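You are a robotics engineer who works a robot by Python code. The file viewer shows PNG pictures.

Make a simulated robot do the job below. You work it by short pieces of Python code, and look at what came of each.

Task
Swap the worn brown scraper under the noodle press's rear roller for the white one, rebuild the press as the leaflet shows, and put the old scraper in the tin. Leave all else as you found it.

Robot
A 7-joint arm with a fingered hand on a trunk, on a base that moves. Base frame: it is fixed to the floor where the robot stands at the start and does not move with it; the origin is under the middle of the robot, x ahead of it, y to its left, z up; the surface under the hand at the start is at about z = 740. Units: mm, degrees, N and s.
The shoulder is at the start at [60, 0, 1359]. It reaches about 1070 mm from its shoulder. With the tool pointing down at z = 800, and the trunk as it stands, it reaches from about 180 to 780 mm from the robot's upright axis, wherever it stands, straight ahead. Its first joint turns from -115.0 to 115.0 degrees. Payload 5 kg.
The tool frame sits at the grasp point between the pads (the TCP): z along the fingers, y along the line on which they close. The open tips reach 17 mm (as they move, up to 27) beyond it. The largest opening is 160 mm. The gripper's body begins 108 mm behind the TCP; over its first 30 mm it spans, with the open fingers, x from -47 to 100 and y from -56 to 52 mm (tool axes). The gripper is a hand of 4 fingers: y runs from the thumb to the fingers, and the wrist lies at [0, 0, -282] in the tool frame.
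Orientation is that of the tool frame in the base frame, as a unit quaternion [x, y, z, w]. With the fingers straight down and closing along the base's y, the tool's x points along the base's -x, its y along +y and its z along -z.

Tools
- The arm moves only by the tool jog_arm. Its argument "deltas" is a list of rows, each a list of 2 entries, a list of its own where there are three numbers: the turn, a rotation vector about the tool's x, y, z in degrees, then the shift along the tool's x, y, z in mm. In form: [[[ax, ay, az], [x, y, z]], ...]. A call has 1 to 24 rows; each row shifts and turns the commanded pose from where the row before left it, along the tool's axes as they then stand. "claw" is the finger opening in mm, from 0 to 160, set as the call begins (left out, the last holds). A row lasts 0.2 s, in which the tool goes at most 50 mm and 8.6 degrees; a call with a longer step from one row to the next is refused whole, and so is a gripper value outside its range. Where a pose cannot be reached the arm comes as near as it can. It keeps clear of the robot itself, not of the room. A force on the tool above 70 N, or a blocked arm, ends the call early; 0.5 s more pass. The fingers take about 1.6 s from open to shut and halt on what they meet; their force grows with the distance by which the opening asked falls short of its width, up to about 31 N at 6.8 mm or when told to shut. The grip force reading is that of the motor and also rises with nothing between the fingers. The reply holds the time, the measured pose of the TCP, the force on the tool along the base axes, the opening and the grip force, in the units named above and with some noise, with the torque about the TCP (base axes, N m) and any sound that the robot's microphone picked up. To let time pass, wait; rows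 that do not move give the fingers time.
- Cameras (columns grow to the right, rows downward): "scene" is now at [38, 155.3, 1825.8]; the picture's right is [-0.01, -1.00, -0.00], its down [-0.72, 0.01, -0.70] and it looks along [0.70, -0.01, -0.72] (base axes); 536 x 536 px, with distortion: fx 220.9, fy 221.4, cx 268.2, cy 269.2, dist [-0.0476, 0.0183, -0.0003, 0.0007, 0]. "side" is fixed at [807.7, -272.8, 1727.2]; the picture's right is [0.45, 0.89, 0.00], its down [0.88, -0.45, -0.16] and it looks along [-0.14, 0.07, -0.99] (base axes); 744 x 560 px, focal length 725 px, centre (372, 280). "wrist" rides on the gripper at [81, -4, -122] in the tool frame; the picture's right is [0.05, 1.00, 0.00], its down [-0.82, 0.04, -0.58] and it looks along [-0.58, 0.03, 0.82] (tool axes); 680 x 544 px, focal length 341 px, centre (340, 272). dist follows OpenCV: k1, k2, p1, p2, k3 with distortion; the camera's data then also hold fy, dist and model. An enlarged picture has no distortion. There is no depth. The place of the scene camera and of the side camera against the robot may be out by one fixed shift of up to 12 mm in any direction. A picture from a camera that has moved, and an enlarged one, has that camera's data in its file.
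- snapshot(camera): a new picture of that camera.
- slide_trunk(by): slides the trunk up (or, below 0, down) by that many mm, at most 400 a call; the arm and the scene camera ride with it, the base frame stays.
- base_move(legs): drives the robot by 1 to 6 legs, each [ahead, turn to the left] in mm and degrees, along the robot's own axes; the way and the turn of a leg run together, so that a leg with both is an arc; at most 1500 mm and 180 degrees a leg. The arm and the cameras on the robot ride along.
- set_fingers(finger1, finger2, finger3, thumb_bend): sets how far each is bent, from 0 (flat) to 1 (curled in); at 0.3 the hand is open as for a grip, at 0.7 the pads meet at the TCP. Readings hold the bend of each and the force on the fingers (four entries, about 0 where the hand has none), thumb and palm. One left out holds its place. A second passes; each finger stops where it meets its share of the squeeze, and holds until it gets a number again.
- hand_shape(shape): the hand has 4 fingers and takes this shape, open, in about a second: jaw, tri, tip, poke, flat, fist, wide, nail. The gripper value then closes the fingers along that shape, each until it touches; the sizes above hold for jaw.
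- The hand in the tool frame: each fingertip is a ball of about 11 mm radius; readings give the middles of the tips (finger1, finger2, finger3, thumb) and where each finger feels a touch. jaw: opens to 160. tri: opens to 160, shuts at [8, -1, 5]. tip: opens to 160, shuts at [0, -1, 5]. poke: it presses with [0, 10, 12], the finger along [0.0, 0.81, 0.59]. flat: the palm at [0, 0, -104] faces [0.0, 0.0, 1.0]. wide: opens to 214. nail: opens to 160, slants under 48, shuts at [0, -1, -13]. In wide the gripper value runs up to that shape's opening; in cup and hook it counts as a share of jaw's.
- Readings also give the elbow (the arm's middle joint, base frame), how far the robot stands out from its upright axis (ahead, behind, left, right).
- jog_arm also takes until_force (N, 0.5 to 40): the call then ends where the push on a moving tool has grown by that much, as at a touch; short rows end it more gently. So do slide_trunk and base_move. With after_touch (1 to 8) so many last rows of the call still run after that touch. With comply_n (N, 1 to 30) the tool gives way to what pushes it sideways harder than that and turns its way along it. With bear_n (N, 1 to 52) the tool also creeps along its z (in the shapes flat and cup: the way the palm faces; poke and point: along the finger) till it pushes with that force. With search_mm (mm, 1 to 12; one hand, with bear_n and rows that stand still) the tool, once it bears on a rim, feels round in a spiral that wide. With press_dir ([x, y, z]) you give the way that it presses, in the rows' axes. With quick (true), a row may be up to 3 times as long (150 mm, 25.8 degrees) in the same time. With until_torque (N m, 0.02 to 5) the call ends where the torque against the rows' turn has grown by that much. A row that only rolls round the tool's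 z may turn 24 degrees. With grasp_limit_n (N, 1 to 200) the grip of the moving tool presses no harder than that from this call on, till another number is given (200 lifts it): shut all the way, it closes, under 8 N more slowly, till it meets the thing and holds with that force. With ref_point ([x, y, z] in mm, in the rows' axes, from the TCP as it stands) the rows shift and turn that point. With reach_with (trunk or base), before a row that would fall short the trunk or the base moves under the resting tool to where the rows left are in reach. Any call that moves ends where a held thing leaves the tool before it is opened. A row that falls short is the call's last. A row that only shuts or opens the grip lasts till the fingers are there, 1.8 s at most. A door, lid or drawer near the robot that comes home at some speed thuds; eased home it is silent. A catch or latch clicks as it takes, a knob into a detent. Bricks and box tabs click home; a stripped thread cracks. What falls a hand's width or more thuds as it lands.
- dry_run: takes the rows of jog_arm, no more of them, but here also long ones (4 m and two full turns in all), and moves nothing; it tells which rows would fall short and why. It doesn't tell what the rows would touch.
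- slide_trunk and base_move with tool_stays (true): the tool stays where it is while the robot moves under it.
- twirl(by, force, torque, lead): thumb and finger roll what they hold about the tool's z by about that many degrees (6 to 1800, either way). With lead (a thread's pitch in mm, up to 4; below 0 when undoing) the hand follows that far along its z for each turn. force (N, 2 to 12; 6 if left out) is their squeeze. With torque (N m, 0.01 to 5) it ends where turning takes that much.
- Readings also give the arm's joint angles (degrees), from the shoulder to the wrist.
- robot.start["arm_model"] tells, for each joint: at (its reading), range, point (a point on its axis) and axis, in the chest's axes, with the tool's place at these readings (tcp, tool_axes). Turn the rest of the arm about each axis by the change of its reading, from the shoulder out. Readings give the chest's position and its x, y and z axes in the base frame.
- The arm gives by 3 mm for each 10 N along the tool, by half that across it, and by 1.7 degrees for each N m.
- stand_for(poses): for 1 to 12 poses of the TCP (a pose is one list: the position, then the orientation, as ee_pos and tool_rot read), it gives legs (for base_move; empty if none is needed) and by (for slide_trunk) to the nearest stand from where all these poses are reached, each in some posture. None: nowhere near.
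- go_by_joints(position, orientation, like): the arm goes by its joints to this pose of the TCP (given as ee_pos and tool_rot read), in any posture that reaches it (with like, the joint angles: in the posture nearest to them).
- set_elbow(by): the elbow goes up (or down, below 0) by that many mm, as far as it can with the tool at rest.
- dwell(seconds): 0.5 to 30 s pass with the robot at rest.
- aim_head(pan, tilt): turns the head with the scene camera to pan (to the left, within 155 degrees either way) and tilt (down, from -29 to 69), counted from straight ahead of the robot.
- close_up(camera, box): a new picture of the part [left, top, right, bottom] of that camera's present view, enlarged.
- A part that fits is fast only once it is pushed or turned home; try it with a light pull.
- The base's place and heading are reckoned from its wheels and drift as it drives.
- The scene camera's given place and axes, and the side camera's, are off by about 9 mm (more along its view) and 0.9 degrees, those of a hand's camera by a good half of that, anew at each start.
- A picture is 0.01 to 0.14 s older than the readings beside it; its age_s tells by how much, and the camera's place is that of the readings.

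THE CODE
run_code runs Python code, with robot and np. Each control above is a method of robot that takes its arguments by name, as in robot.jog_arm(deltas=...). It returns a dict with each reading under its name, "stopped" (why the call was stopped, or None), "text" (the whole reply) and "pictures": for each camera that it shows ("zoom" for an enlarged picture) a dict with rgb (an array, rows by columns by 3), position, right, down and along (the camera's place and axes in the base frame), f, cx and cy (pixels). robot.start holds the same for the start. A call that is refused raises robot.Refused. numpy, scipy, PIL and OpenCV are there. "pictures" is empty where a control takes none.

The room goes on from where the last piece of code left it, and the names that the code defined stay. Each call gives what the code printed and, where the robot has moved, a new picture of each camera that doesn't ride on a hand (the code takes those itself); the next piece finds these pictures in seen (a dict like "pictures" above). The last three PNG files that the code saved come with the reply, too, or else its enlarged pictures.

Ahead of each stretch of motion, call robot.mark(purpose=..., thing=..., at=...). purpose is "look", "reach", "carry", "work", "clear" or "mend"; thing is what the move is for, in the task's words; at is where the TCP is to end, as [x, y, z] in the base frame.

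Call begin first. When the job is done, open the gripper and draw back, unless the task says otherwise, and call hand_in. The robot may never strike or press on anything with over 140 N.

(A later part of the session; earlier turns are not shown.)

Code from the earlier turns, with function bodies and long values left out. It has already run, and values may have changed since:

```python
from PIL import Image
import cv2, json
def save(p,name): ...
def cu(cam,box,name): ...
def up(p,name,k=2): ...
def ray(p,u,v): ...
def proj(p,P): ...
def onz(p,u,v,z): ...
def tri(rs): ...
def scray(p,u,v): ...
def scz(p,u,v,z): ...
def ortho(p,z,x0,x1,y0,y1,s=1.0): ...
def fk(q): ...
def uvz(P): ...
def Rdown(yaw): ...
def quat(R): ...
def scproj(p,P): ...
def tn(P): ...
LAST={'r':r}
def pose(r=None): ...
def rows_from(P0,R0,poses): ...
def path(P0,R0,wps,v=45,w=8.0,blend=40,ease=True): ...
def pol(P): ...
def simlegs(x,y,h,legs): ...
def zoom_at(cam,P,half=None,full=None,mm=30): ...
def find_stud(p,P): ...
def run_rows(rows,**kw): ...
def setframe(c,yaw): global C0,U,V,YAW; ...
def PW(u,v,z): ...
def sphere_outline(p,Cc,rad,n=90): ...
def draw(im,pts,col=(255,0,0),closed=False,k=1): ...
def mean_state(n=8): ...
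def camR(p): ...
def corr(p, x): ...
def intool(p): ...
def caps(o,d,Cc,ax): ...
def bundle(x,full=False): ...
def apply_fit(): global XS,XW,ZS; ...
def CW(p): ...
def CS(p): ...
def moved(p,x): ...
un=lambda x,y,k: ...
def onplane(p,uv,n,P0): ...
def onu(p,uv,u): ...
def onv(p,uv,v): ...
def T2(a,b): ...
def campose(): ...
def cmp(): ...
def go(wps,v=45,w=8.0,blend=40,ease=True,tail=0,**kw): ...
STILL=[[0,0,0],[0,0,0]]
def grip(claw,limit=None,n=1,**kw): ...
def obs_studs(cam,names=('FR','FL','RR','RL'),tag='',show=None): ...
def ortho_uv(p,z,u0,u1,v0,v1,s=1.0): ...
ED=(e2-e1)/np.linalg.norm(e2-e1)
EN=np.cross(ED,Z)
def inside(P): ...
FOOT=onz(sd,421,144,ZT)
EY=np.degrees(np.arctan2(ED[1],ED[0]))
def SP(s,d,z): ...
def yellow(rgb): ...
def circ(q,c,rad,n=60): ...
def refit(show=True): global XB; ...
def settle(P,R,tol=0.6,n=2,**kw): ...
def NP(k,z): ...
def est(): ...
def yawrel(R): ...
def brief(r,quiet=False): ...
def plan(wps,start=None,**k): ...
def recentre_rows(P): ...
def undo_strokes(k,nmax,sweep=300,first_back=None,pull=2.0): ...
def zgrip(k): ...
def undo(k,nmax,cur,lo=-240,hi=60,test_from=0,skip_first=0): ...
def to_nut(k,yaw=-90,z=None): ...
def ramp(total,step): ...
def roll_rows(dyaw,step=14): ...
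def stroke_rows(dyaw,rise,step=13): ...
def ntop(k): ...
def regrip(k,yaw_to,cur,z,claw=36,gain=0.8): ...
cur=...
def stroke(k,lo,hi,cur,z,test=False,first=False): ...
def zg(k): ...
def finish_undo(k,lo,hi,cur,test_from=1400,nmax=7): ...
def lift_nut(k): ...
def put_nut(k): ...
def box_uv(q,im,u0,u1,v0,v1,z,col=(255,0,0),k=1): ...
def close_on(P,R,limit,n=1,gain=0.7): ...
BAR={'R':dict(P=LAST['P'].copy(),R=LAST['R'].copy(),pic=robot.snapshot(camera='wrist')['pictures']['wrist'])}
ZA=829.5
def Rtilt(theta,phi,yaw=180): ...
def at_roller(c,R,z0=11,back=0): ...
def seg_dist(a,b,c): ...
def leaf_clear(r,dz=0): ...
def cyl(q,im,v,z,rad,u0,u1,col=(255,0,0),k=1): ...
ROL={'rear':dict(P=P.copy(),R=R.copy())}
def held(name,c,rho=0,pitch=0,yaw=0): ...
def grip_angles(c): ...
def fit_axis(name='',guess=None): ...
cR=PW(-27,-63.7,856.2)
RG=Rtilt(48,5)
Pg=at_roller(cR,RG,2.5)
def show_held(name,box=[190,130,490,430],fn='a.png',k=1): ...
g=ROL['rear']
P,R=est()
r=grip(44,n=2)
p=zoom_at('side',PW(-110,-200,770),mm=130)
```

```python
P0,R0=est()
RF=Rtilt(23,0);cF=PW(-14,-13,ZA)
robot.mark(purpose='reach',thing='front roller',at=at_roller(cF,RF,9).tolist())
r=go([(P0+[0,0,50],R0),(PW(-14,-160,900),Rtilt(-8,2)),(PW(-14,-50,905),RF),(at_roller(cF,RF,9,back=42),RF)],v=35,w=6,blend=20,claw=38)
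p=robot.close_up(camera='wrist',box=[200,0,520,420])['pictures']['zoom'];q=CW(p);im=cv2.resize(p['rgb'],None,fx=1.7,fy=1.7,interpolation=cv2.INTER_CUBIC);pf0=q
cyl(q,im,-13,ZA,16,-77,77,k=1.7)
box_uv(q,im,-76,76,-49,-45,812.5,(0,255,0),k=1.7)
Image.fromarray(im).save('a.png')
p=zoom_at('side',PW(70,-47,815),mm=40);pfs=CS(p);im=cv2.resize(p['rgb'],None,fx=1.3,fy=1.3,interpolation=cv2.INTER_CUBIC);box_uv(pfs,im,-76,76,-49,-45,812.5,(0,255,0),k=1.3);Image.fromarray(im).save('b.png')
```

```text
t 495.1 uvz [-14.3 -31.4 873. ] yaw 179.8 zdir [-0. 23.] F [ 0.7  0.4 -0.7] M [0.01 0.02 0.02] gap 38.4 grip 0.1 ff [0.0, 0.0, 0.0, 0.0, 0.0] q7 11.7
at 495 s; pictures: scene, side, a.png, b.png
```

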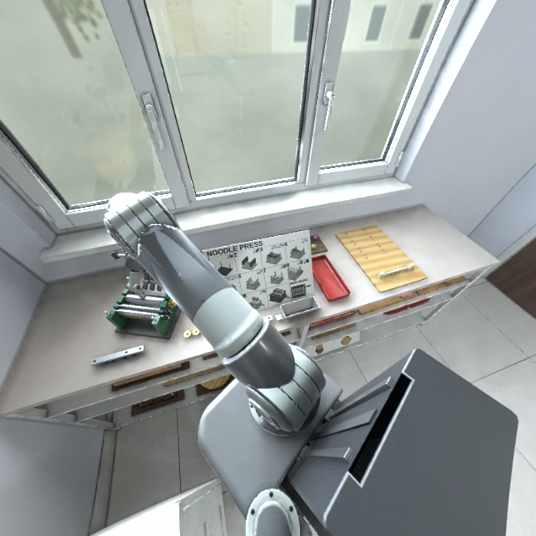

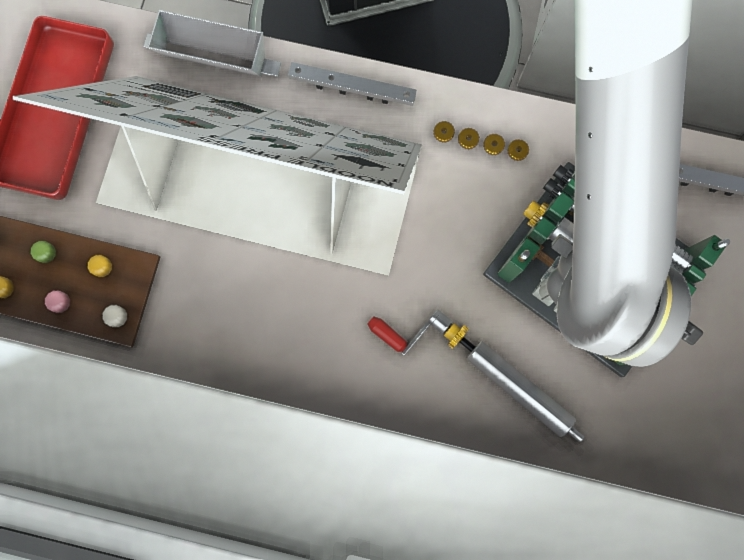

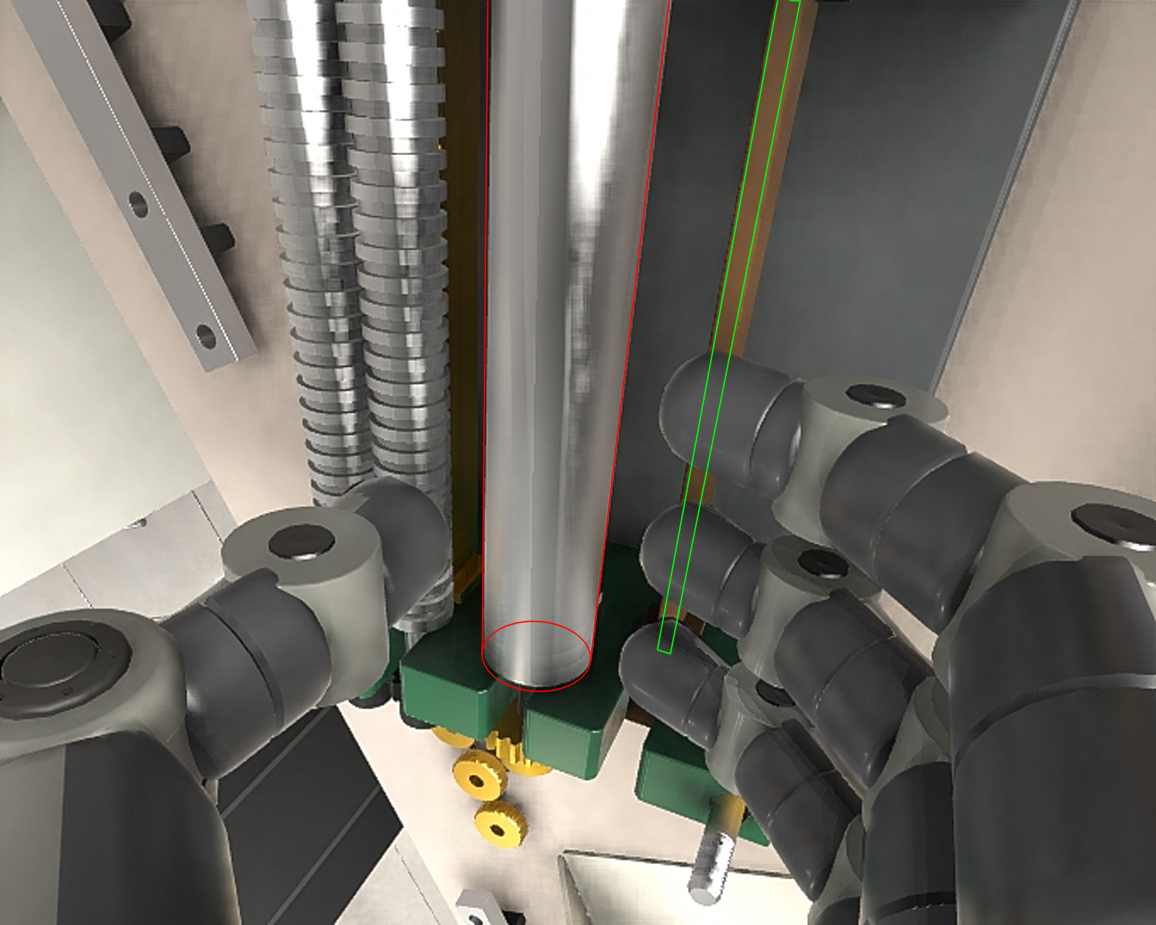

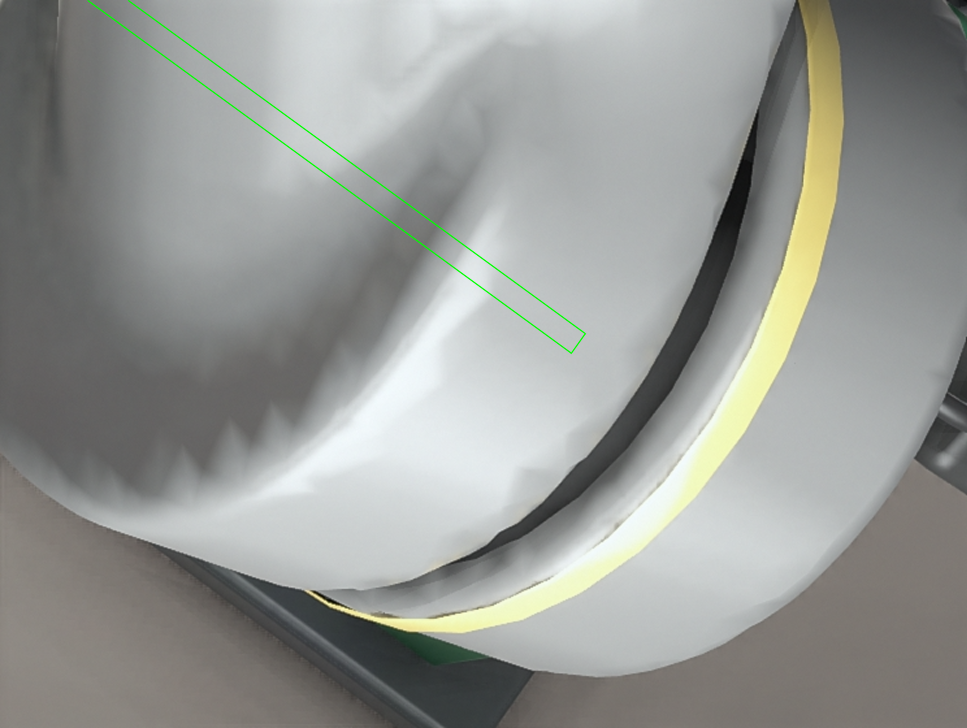

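```python
Pg=at_roller(cF,RF,8.5)+0.3*RF[:,1]
r=go([(at_roller(cF,RF,8.5,back=14)+0.3*RF[:,1],RF)],v=12,claw=33)
r=go([(Pg,RF)],v=3,until_force=3.5)
P,R=est();print('roller centre in tool',R.T@(cF-P),r.get('touch'))
if not r['stopped']:
    r=close_on(Pg,RF,31,n=6,gain=0.6);grip_angles(cF);P,R=est()
    ROL['front']=dict(P=P.copy(),R=R.copy(),c=cF.copy())
    p=robot.close_up(camera='wrist',box=[190,130,490,430])['pictures']['zoom'];ROL['front']['pic']=CW(p)
    show_held('front')
```

```text
t 496.4 uvz [-13.6 -22.6 850.2] yaw -179.6 zdir [-0.3 23. ] F [-0.2  0.1  0. ] M [ 0.   -0.02  0.01] gap 34.5 grip 0.1 ff [0.1, 0.1, 0.1, 0.1, 0.0] q7 12.1 
t 498.4 uvz [-14.  -17.9 840.4] yaw -180.0 zdir [ 0.2 23.2] F [ 0.7 -0.3  2.9] M [0.06 0.05 0.01] gap 33.4 grip 0.0 ff [0.0, 0.1, 0.0, 0.1, 2.2] q7 12.6 STOP stopped in row 6: the force on the tool changed by as much as was aske
roller centre in tool [ 0.01 -0.18 11.92] [None, None, None, [-3.1, -32.2, 19.0]]
at 498 s; pictures: scene, side
```

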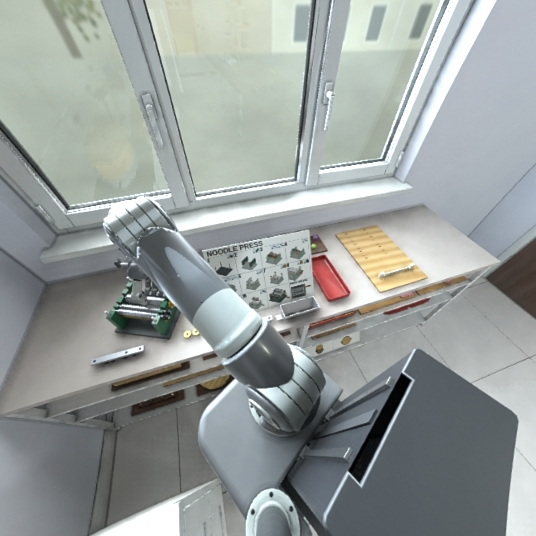

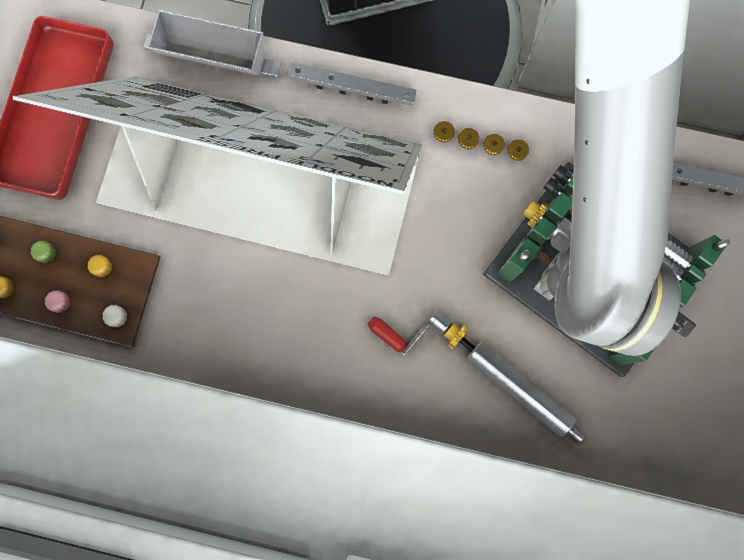

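```python
RF=Rtilt(29,0);Pg=at_roller(cF,RF,9.3)+0.3*RF[:,1]
r=go([(at_roller(cF,RF,11.5)+0.3*RF[:,1],RF),(Pg,RF)],v=1.2,w=2,blend=0.5,ease=False,claw=29.8)
P,R=est();print('roller centre in tool',R.T@(cF-P),r.get('touch'))
r=close_on(Pg,RF,31,n=6,gain=0.6);grip_angles(cF);P,R=est()
ROL['front']=dict(P=P.copy(),R=R.copy(),c=cF.copy())
p=robot.close_up(camera='wrist',box=[190,130,490,430])['pictures']['zoom'];ROL['front']['pic']=CW(p)
show_held('front')
```

```text
t 499.5 uvz [-15.3 -18.  839.2] yaw 180.0 zdir [ 0.1 28.6] F [-0.2 -1.9  3.1] M [-0.14  0.02 -0.01] gap 29.3 grip 0.0 ff [2.2, 1.6, 1.6, 0.0, 0.0] q7 9.1 
roller centre in tool [ 1.23  0.28 10.94] [[30.0, 28.2, 10.0], [-0.3, 30.4, 10.1], [-29.2, 30.1, 9.9], None]
t 500.9 uvz [-13.4 -17.5 836.9] yaw 179.9 zdir [ 0.1 29.2] F [-2.2 -1.3  5.1] M [-0.02  0.03 -0.05] gap 27.5 grip 30.8 ff [9.6, 8.3, 8.4, 0.0, 26.7] q7 8.9 
   touch [[17.0, -28.7, 824.2], [-14.0, -27.9, 824.4], [-43.1, -27.6, 824.4], [-13.2, -1.8, 838.8]]
   radius 16.6 angle -161 [30.4, 16.0, 5.7]
   radius 15.8 angle -161 [-0.6, 15.2, 5.8]
   radius 15.4 angle -161 [-29.7, 14.9, 5.9]
   radius 14.5 angle 40 [0.2, -14.6, 6.0]
at 501 s; pictures: scene, side, a.png
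```

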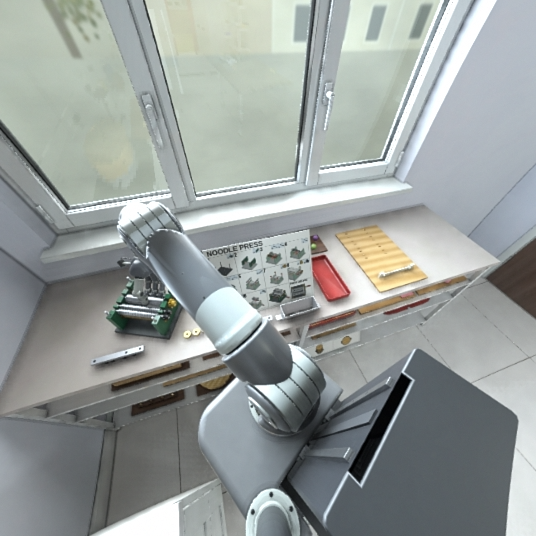

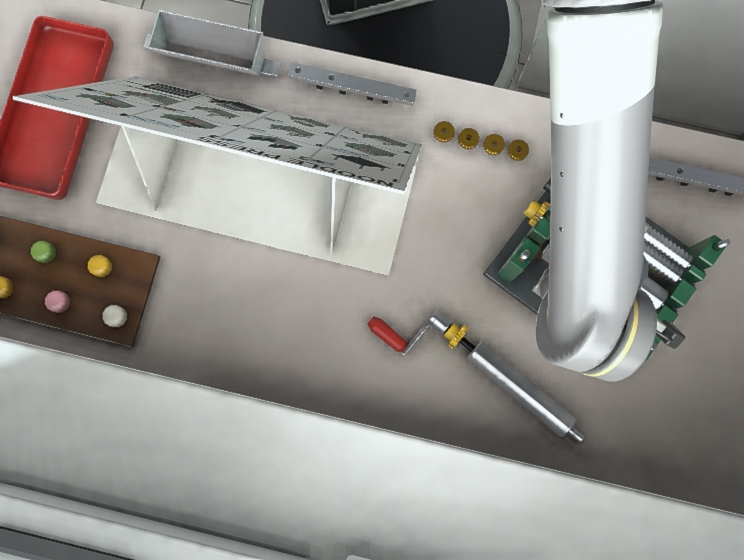

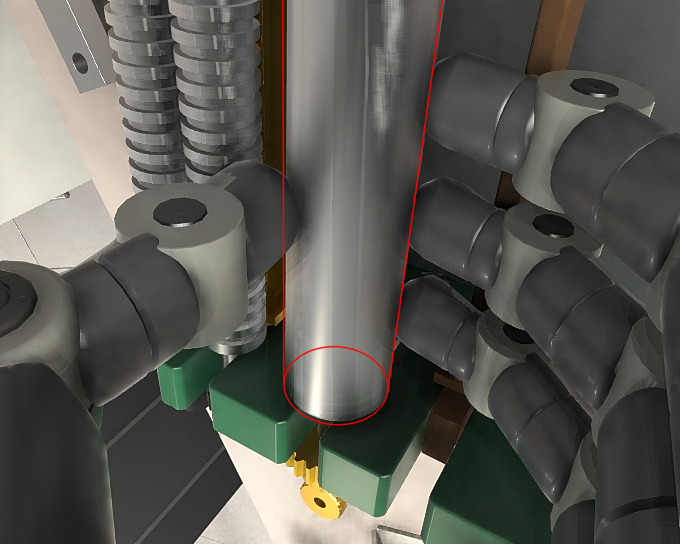

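```python
robot.mark(purpose='carry',thing='front roller',at=held('front',PW(-14,64,855.5),29)[0].tolist())
r=go([held('front',PW(-14.3,-13,ZA+33))],v=4,until_force=14,tail=3)
print(r.get('touch'));show_held('front')
```

```text
t 503.7 uvz [-13.3 -17.7 868.2] yaw -179.9 zdir [-0.1 29.1] F [-0.2  0.1 -4.2] M [-0.04  0.06  0.  ] gap 27.0 grip 31.2 ff [9.0, 9.2, 9.5, 0.0, 23.9] q7 8.8 
[[30.2, 15.8, 7.0], [-0.5, 16.1, 6.0], [-29.2, 15.8, 5.3], [-0.1, -14.4, 6.1]]
at 504 s; pictures: scene, side, a.png
```

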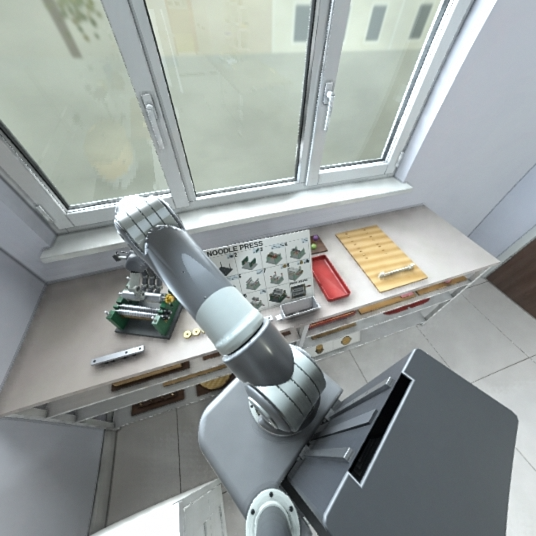

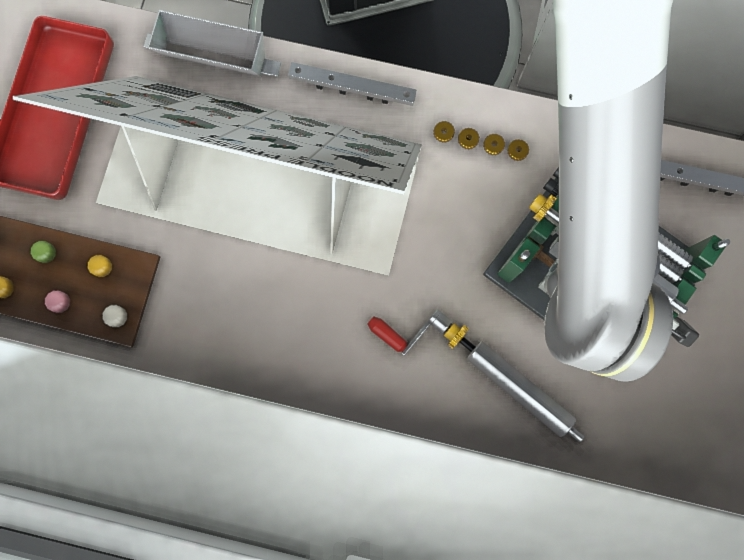

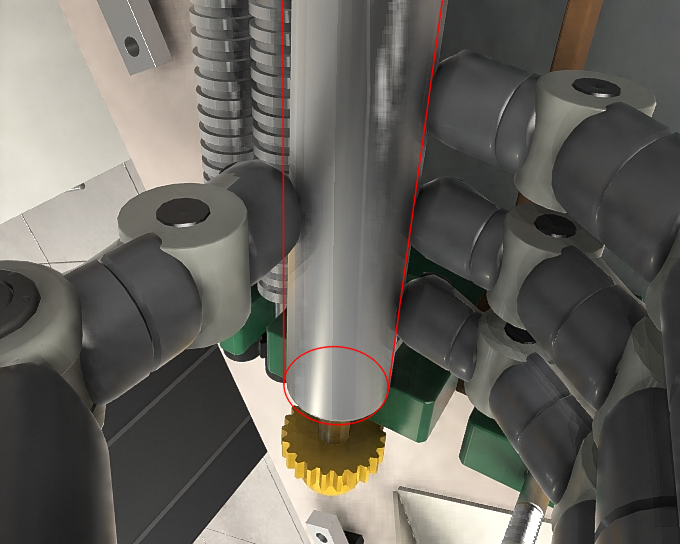

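```python
r=go([held('front',PW(-14.8,15,ZA+38),14),held('front',PW(-14.8,64.5,ZA+36),27)],v=4.5,w=1.8,blend=5,until_force=5)
print(r.get('touch'))
if not r['stopped']:
    P0,R0=est()
    r=go([(P0-[0,0,15],R0)],v=2,ease=False,until_force=3.2)
    g=ROL['front'];P,R=est();print('roller centre',uvz(P+R@g['R'].T@(g['c']-g['P'])),r.get('touch'))
show_held('front')
p=zoom_at('scene',PW(-10,60,860),half=36);up(p,'b.png',1.0 and 2)
```

```text
t 508.3 uvz [-14.2  65.6 874.3] yaw 179.8 zdir [0.2 2.4] F [-1.   0.5 -4.4] M [0.03 0.06 0.03] gap 26.8 grip 31.4 ff [8.9, 8.1, 8.8, 0.1, 24.7] q7 36.9 
[[29.7, 15.5, 6.5], [0.0, 14.9, 5.4], [-30.1, 15.6, 5.7], [0.7, -14.9, 5.6]]
t 510.1 uvz [-14.1  64.3 867.4] yaw 179.8 zdir [0.3 2.5] F [ 0.9 -0.3 -2.4] M [ 0.02 -0.08 -0.03] gap 26.8 grip 30.4 ff [10.1, 8.2, 8.4, 0.0, 25.6] q7 36.7 STOP stopped in row 6: the force on the tool changed by as much as was aske
roller centre [-14.61  65.   858.76] [[30.0, 16.5, 7.2], [1.1, 17.0, 6.6], [-30.3, 16.2, 6.1], [-0.3, -15.3, 6.3]]
at 510 s; pictures: scene, side, a.png, b.png
```

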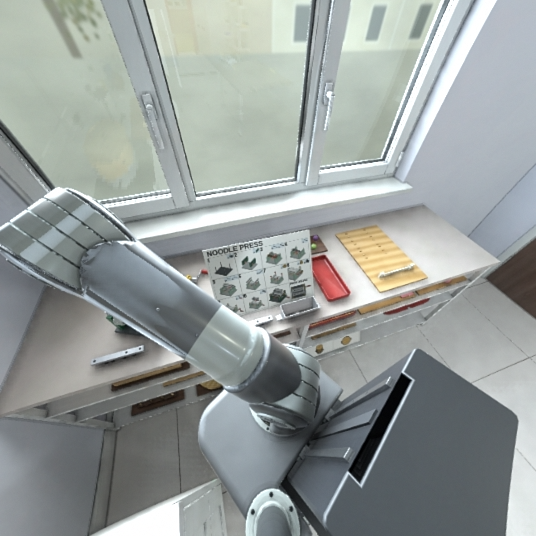

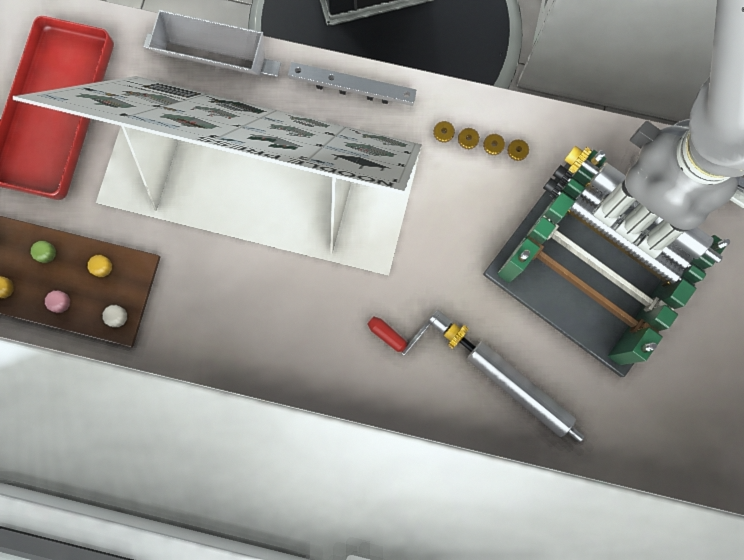

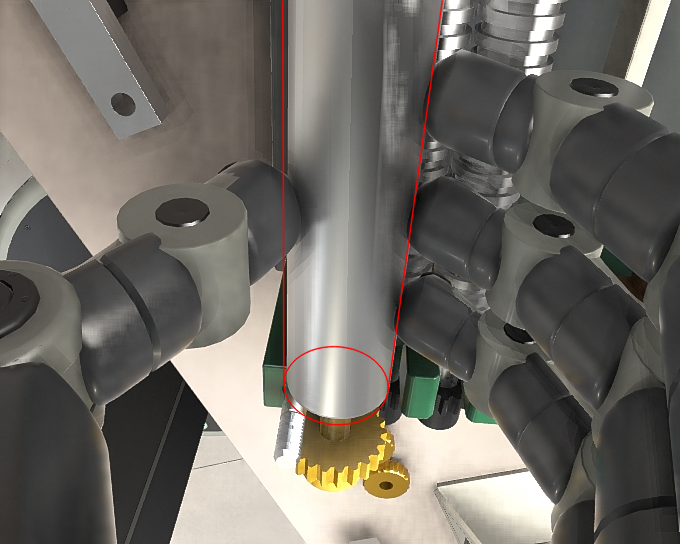

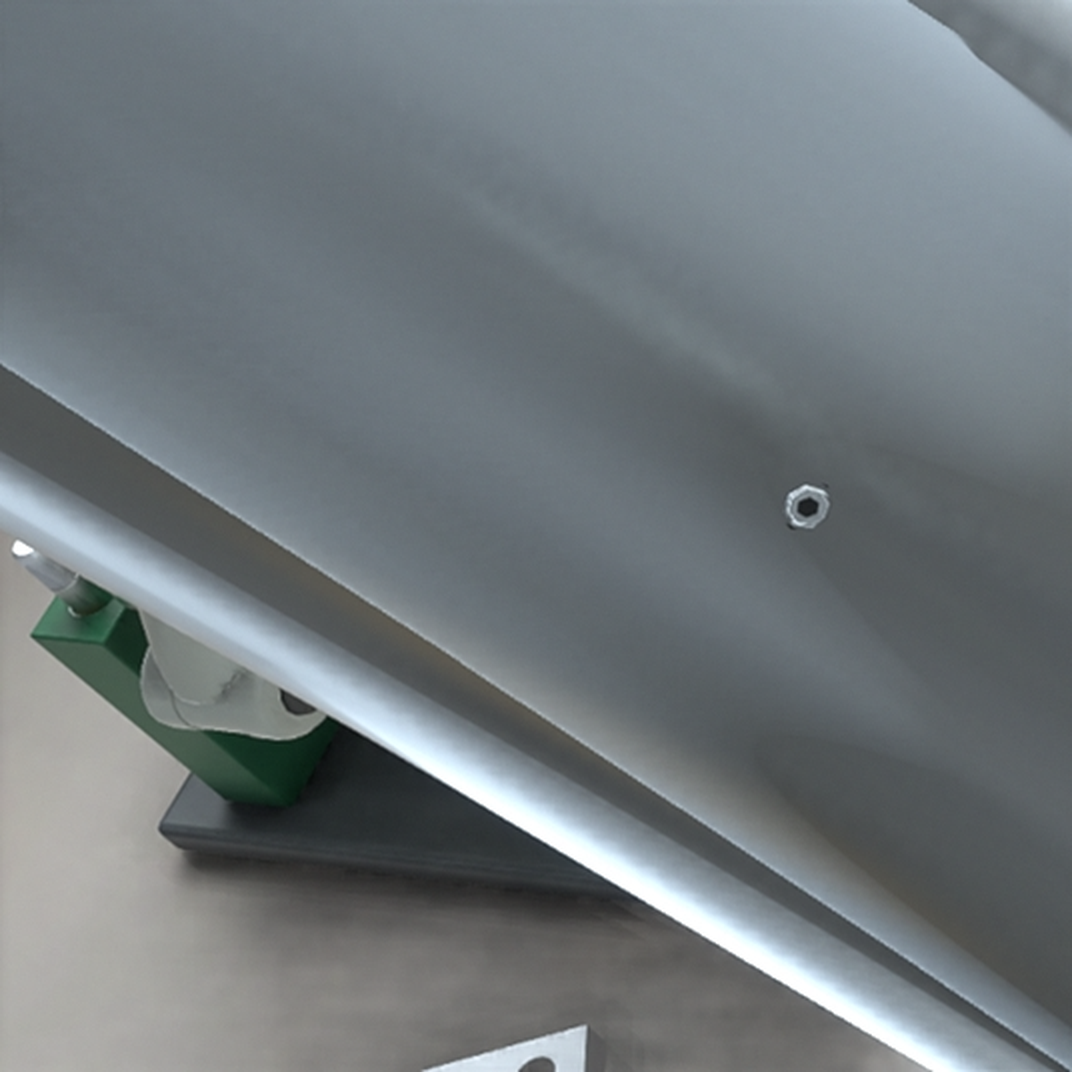

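```python
robot.mark(purpose='clear',thing='front roller',at=PW(-14,50,900).tolist())
r=grip(36,n=3)
p=zoom_at('side',PW(-100,60,855),mm=35);save(p,'a.png')
p=zoom_at('side',PW(0,-35,815),mm=115);pS=CS(p);im=cv2.resize(p['rgb'],None,fx=1.5,fy=1.5,interpolation=cv2.INTER_CUBIC);Image.fromarray(im).save('b.png')
show_held('front',fn='c.png')
```

```text
t 511.6 uvz [-13.9  64.4 867.2] yaw 179.8 zdir [0.2 2.5] F [-0.1  0.1 -0.1] M [-0.02 -0.    0.02] gap 35.0 grip 0.0 ff [0.0, 0.0, 0.1, 0.1, 0.0] q7 36.8
at 512 s; pictures: scene, side, a.png, b.png, c.png
```

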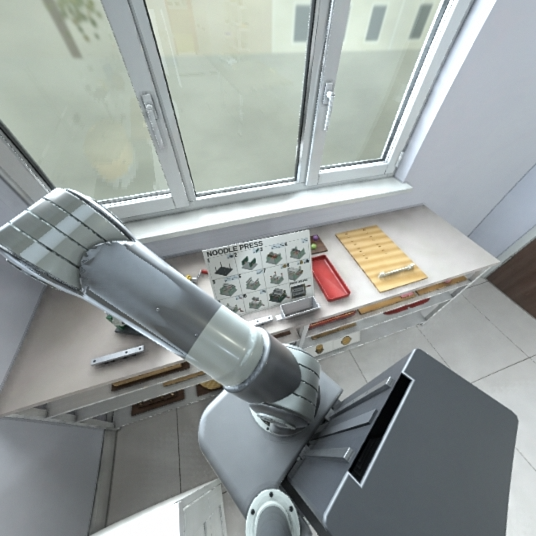

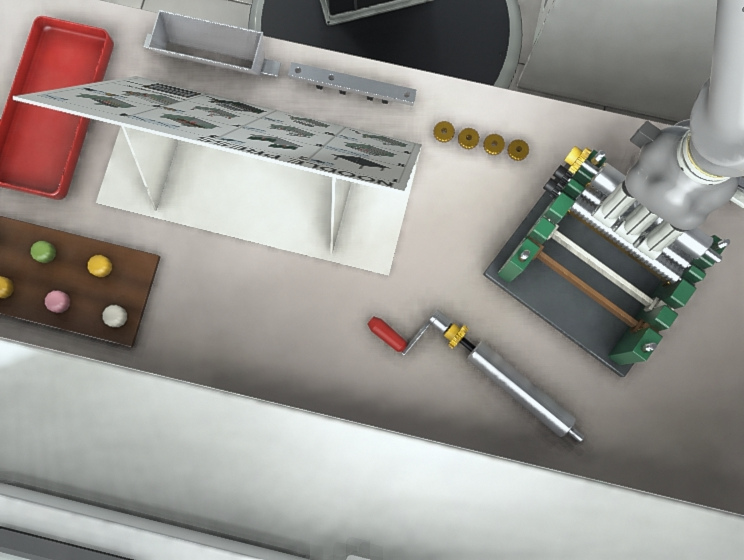

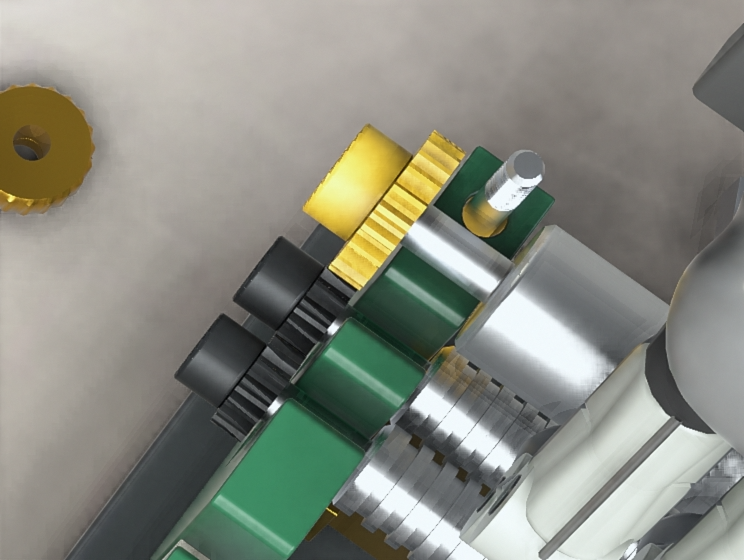

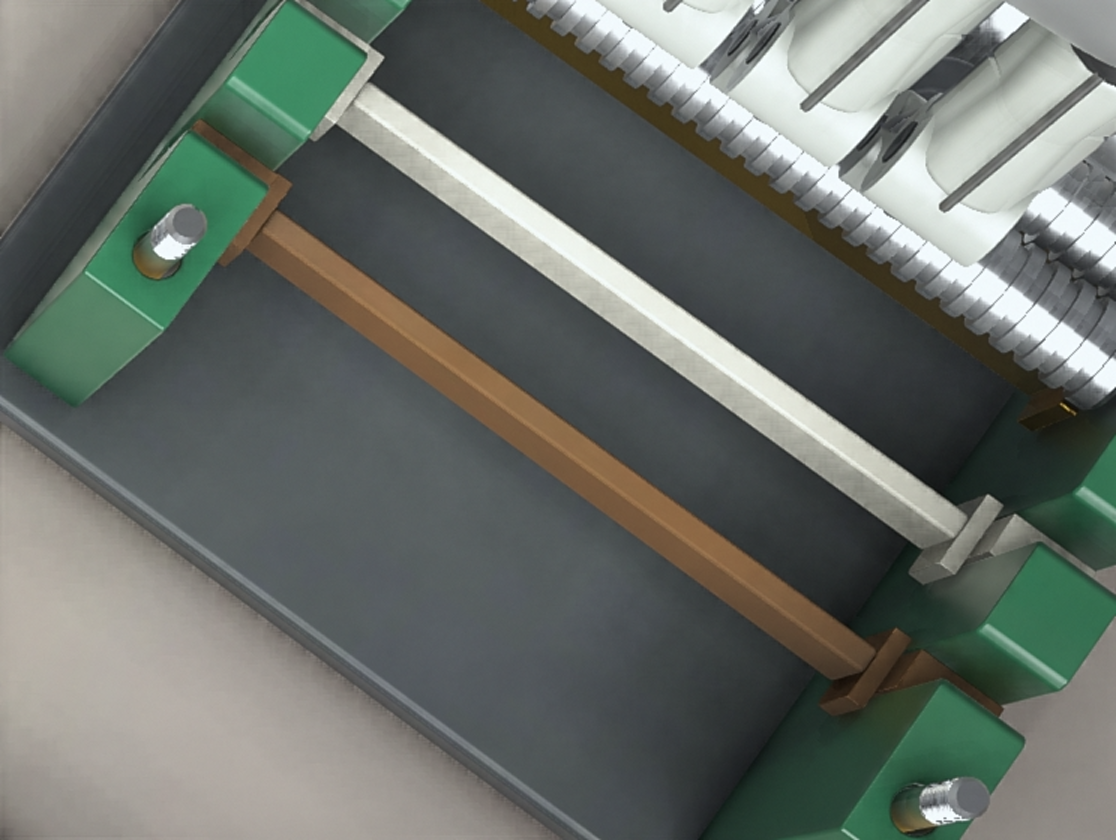

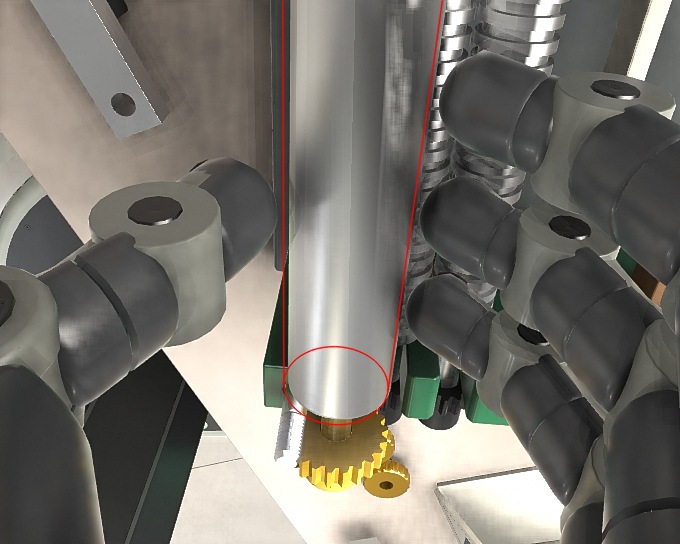

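```python
def toolcam(p): return corr(intool(p),XW)
q=toolcam(BAR['R']['pic'])
for n,uv,x in [('thumb dip',(259,246),15),('thumb mid',(144,298),16),('f1 dip',(463,177),43),('f1 mid',(571,233),44)]:
    o,d=ray(q,*uv);print(n,o+d*(x-o[0])/d[0])
d=lambda x,y:((x+.5)/1.5,(y+.5)/1.5)
for z in(812.5,):
    print('brown top',[uvz(onz(pS,*d(*a),z)) for a in[(276,210),(262,229),(876,652),(862,671)]])
    print('white top',[uvz(onz(pS,*d(*a),z)) for a in[(369,82),(355,101),(968,516),(954,536)]])
    print('collar',[uvz(onz(pS,*d(*a),z)) for a in[(897,629),(910,639),(858,709),(845,700),(291,183)]])
print('brown bottom',onv(pS,d(833,678),-49.5),onv(pS,d(249,245),-49.5))
print('block',[uvz(onz(pS,*d(*a),825)) for a in[(922,650),(1003,710),(199,121)]])
print('plate top',[uvz(onz(pS,*d(*a),851.3)) for a in[(940,683),(1024,742),(190,131),(268,188),(979,626),(1060,688)]])
sd1=CS(robot.snapshot(camera='side')['pictures']['side'])
tin=[onz(sd1,*a,775) for a in[(38,15),(114,33),(66,199),(-8,181)]];print('tin',[uvz(t) for t in tin],np.mean(tin,0))
p=cur('side',[0,0,200,220],'a.png')
```

```text
thumb dip [ 15.   -32.24 -19.92]
thumb mid [ 16.   -57.44 -51.47]
f1 dip [ 43.    34.03 -17.8 ]
f1 mid [ 44.    48.21 -54.33]
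brown top [array([-74.06, -44.63, 812.5 ]), array([-74.04, -49.66, 812.5 ]), array([ 75.7 , -45.43, 812.5 ]), array([ 75.62, -50.38, 812.5 ])]
white top [array([-74.46, -10.7 , 812.5 ]), array([-74.44, -15.78, 812.5 ]), array([ 74.92, -10.85, 812.5 ]), array([ 74.96, -16.01, 812.5 ])]
collar [array([ 76.44, -38.93, 812.5 ]), array([ 79.68, -39.03, 812.5 ]), array([ 79.32, -57.29, 812.5 ]), array([ 76.21, -57.37, 812.5 ]), array([-74.91, -38.08, 812.5 ])]
brown bottom [ 75.88 -49.5  793.46] [-73.36 -49.5  797.22]
block [array([ 80.01, -43.33, 825.  ]), array([ 99.58, -43.5 , 825.  ]), array([-98.02, -42.86, 825.  ])]
plate top [array([ 80.38, -54.8 , 851.3 ]), array([ 99.69, -54.45, 851.3 ]), array([-99.05, -53.86, 851.3 ]), array([-80.07, -53.9 , 851.3 ]), array([ 80.16, -40.93, 851.3 ]), array([ 99.37, -41.45, 851.3 ])]
tin [array([-834.04, -187.4 ,  775.  ]), array([-730.31, -142.71,  775.  ]), array([-623.33, -365.12,  775.  ]), array([-720.28, -407.5 ,  775.  ])] [ 241.13 -483.88  775.  ]
Traceback (most recent call last):
  File "code87", line 16, in <module>
    p=cur('side',[0,0,200,220],'a.png')
TypeError: 'int' object is not callable
at 512 s; pictures: none, as the robot has not moved
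```

```python
def cuz(cam,box,name,rot=0,k=1):
    p=robot.close_up(camera=cam,box=box)['pictures']['zoom']
    im=Image.fromarray(p['rgb'])
    if k!=1: im=im.resize((int(im.width*k),int(im.height*k)),Image.LANCZOS)
    if rot: im=im.rotate(rot,expand=True,resample=Image.BICUBIC)
    im.save(name); return p
RS=Rtilt(4,0);PS=PW(0,-47.8,815.3)
P0,R0=est()
robot.mark(purpose='reach',thing='brown scraper',at=PS.tolist())
r=go([(P0+[0,0,32],R0)],v=16)
r=go([(PW(-5,-30,902),RS),(PW(0,-47.8,875),RS),(PW(0,-47.8,840),RS)],v=30,blend=14,claw=11)
p=robot.close_up(camera='wrist',box=[200,0,520,420])['pictures']['zoom'];q=CW(p);im=p['rgb'].copy()
box_uv(q,im,-76,76,-49.5,-44.5,812.5,(0,255,0));Image.fromarray(im).save('a.png')
```

```text
t 512.6 uvz [-13.4  65.4 898.6] yaw 179.8 zdir [0.3 2.5] F [ 0.3 -0.5 -0.3] M [ 0.   -0.02  0.  ] gap 35.2 grip 0.1 ff [0.0, 0.0, 0.1, 0.1, 0.0] q7 36.6 
t 514.5 uvz [ -1.2 -48.9 839.1] yaw 179.9 zdir [-0.2  3.8] F [-0.3 -0.7  0.8] M [-0.01 -0.03  0.03] gap 10.6 grip 0.1 ff [0.0, 0.0, 0.0, 0.0, 0.1] q7 26.4
at 514 s; pictures: scene, side, a.png
```

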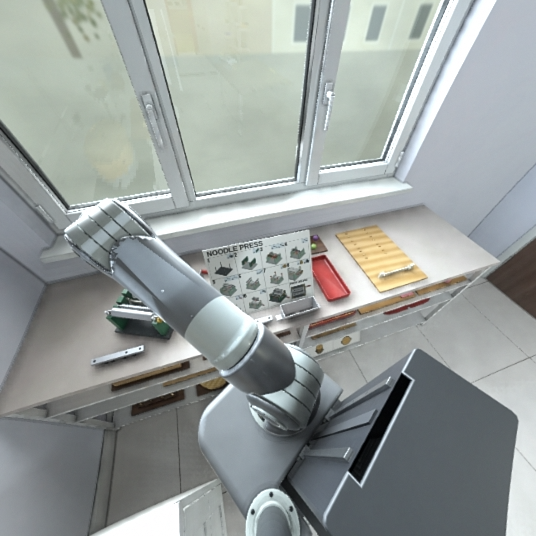

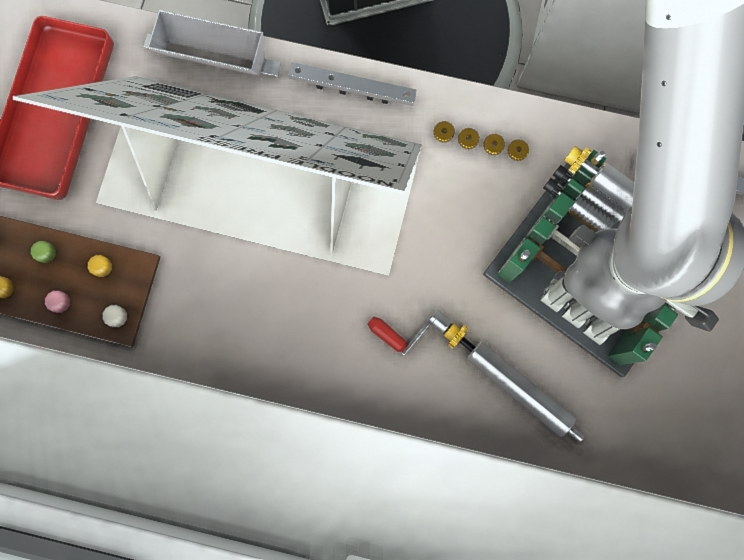

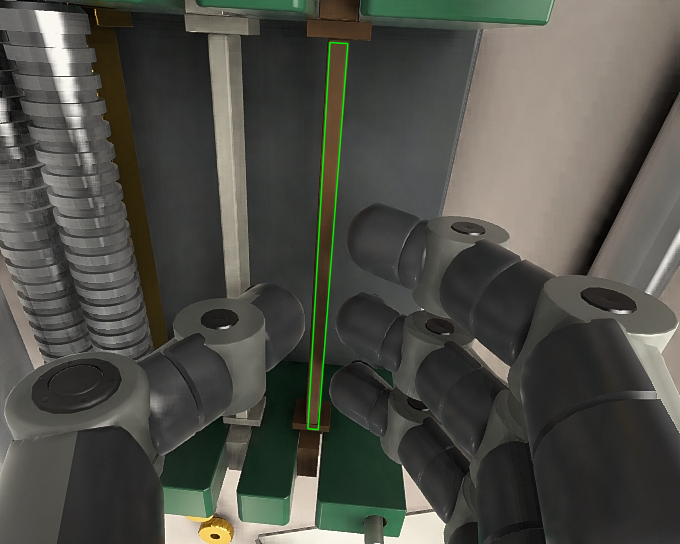

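```python
r=go([(PS,RS)],v=5,until_force=3);print(r.get('touch'))
r=close_on(PS,RS,12,n=4,gain=0.5)
SCR=dict(P=LAST['P'].copy(),R=LAST['R'].copy(),pic=robot.snapshot(camera='wrist')['pictures']['wrist'])
P0,R0=est()
robot.mark(purpose='carry',thing='brown scraper',at=SP(-518,182,765).tolist())
r=go([(P0+[0,0,64],R0)],v=5,until_force=8,tail=2);print(r.get('touch'))
SCR['up']=robot.snapshot(camera='wrist')['pictures']['wrist']
Image.fromarray(np.hstack([SCR['pic']['rgb'][:,170:520],SCR['up']['rgb'][:,170:520]])).save('a.png')
```

```text
t 516.0 uvz [  1.1 -48.2 816.4] yaw 179.9 zdir [-0.2  3.8] F [ 0.9 -0.1 -0.4] M [-0.   -0.01  0.01] gap 10.7 grip 0.0 ff [0.0, 0.1, 0.1, 0.0, 0.1] q7 27.0 
None
t 518.1 uvz [ -0.6 -46.9 815.9] yaw 180.0 zdir [0.3 4.1] F [ 0.5 -1.3  0.4] M [-0.06  0.02  0.05] gap 1.5 grip 11.5 ff [3.6, 4.8, 5.0, 0.1, 11.1] q7 26.5 
   touch [[29.6, -49.8, 810.0], [-0.8, -49.7, 808.2], [-31.2, -49.0, 807.9], [-0.1, -43.0, 812.5]]
t 521.4 uvz [ -0.2 -45.2 880.4] yaw -180.0 zdir [0.3 4.2] F [ 0.2  0.3 -0.1] M [-0.02  0.01  0.01] gap 1.8 grip 11.8 ff [4.0, 4.2, 4.3, 0.1, 12.4] q7 25.7 
[[29.9, 2.7, 5.4], [0.6, 2.4, 6.0], [-29.9, 2.6, 7.1], [-0.1, -2.6, 3.7]]
at 521 s; pictures: scene, side, a.png
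```

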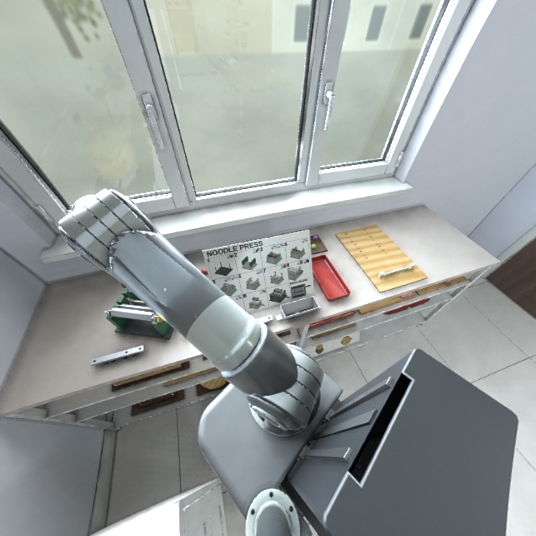

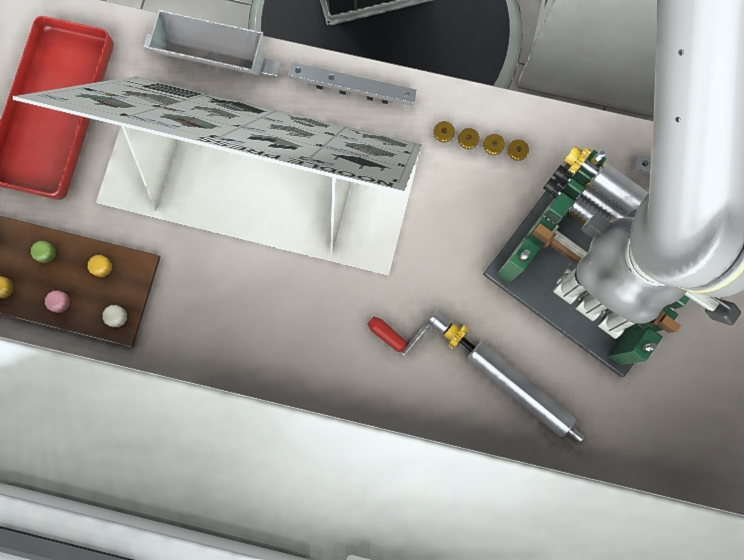

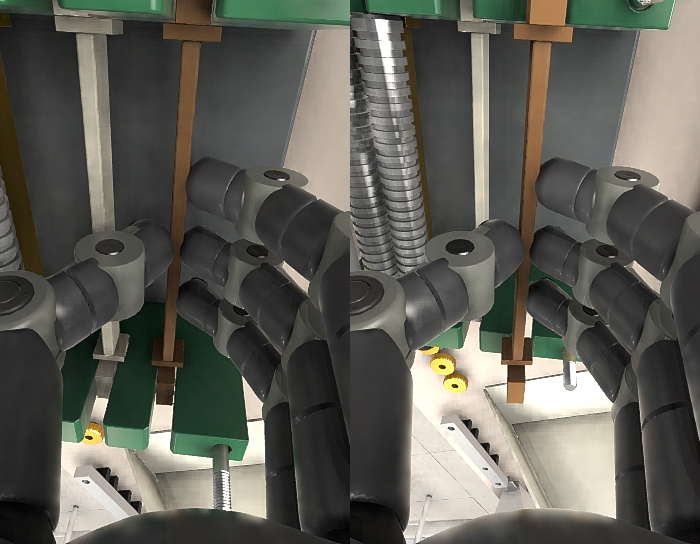

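```python
RT=Rdown(EY+90)
TIN=SP(-516,182,0)
def at(P,z): return np.r_[np.array(P)[:2],z]
P0,R0=est()
wps=[(PW(-15,-48,1040),Rtilt(0,0)),(SP(60,235,1075),Rdown(YAW-195)),(SP(-250,225,1075),Rdown(YAW-225)),(at(TIN,1070),RT),(at(TIN,930),RT),(at(TIN,800),RT)]
d_=robot.dry_run(deltas=rows_from(P0,R0,wps+[(at(TIN,760),RT)]));print(d_['text'])
if 'every row is in reach' in d_['text']:
    r=go(wps,v=42,blend=35);print(r['joint angles'],uvz(r['elbow']))
    w=robot.snapshot(camera='wrist')['pictures']['wrist'];save(w,'a.png')
```

```text
every row is in reach
fingertips at the last pose, as now bent (base frame): [[252.0, -520.0, 756.0], [229.0, -500.0, 755.0], [207.0, -480.0, 754.0], [246.0, -481.0, 757.0]]
t 528.3 uvz [-733.7 -281.2  801.1] yaw 114.2 zdir [-0.1 -0.2] F [0.4 0.2 0.1] M [ 0.01 -0.02  0.  ] gap 1.3 grip 11.6 ff [3.8, 3.5, 4.1, 0.0, 11.4] q7 4.8 
[44.2, 54.9, -37.4, 91.2, 26.5, 56.5, 4.8] [-527.92  -41.66 1319.7 ]
at 528 s; pictures: scene, side, a.png
```

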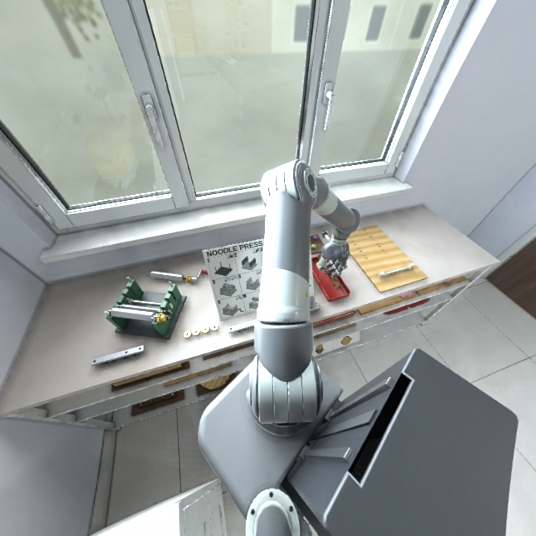

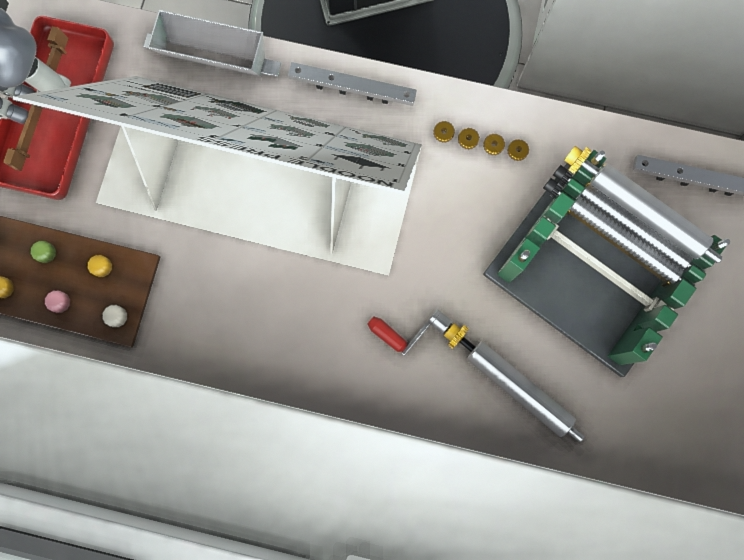

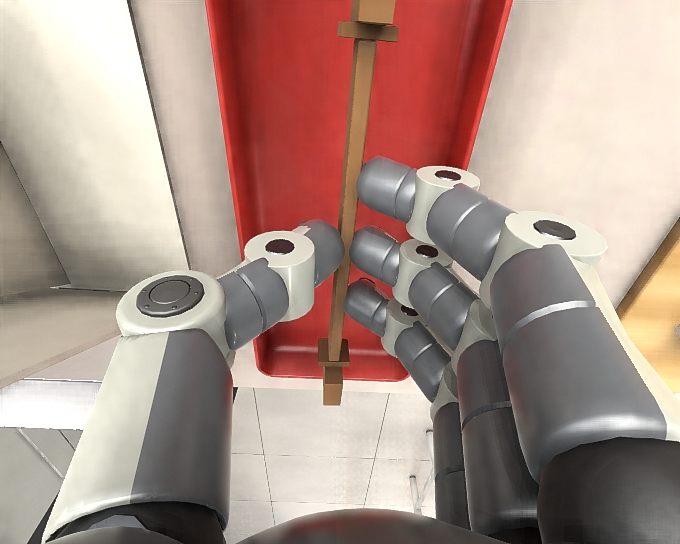

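```python
def sd_(P): d=np.array(P)-FOOT;return np.array([d@ED,d@EN+109.5,P[2]])
q=CW(w);print('near rim',sd_(onz(q,335,381,768)),'scraper end',sd_(onz(q,331,405,811)),'side rims',sd_(onz(q,240,230,768)),sd_(onz(q,478,130,768)),'far rim',sd_(onz(sd1,30,191,768)),'near',sd_(onz(sd1,75,23,768)))
r=go([(at(TIN,772),RT)],v=14,until_force=3)
if not r['stopped']: r=go([(at(TIN,752),RT)],v=2.5,ease=False,until_force=1.8)
r=grip(16,n=2)
w=robot.snapshot(camera='wrist')['pictures']['wrist'];save(w,'a.png')
sc=robot.snapshot(camera='scene')['pictures']['scene']
W1=zoom_at('scene',[-50,-715,765],half=30,full=sc);up(W1,'b.png',2)
```

```text
near rim [-518.3    53.17  768.  ] scraper end [-515.19   88.78  811.  ] side rims [-463.45  175.14  768.  ] [-572.88  230.36  768.  ] far rim [-505.79  305.1   768.  ] near [-519.32   54.03  768.  ]
t 529.8 uvz [-733.5 -277.7  772.1] yaw 114.3 zdir [-0.1 -0.2] F [0.5 0.4 0.4] M [-0.02 -0.02  0.01] gap 1.0 grip 11.8 ff [4.2, 3.5, 4.2, 0.0, 12.0] q7 4.5 
t 531.2 uvz [-733.9 -279.4  766.4] yaw 114.2 zdir [-0.1 -0.3] F [1.4 0.8 0.9] M [-0.01  0.   -0.02] gap 1.5 grip 11.9 ff [4.4, 3.8, 4.5, 0.1, 12.9] q7 4.5 STOP stopped in row 5: the force on the tool changed by as much as was aske
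t 532.6 uvz [-733.6 -277.9  765.7] yaw 114.3 zdir [-0.1  0.3] F [-0.2  0.2  0.4] M [ 0.02  0.04 -0.03] gap 13.4 grip 0.0 ff [0.0, 0.0, 0.0, 0.0, 0.0] q7 4.8
at 533 s; pictures: scene, side, a.png, b.png
```

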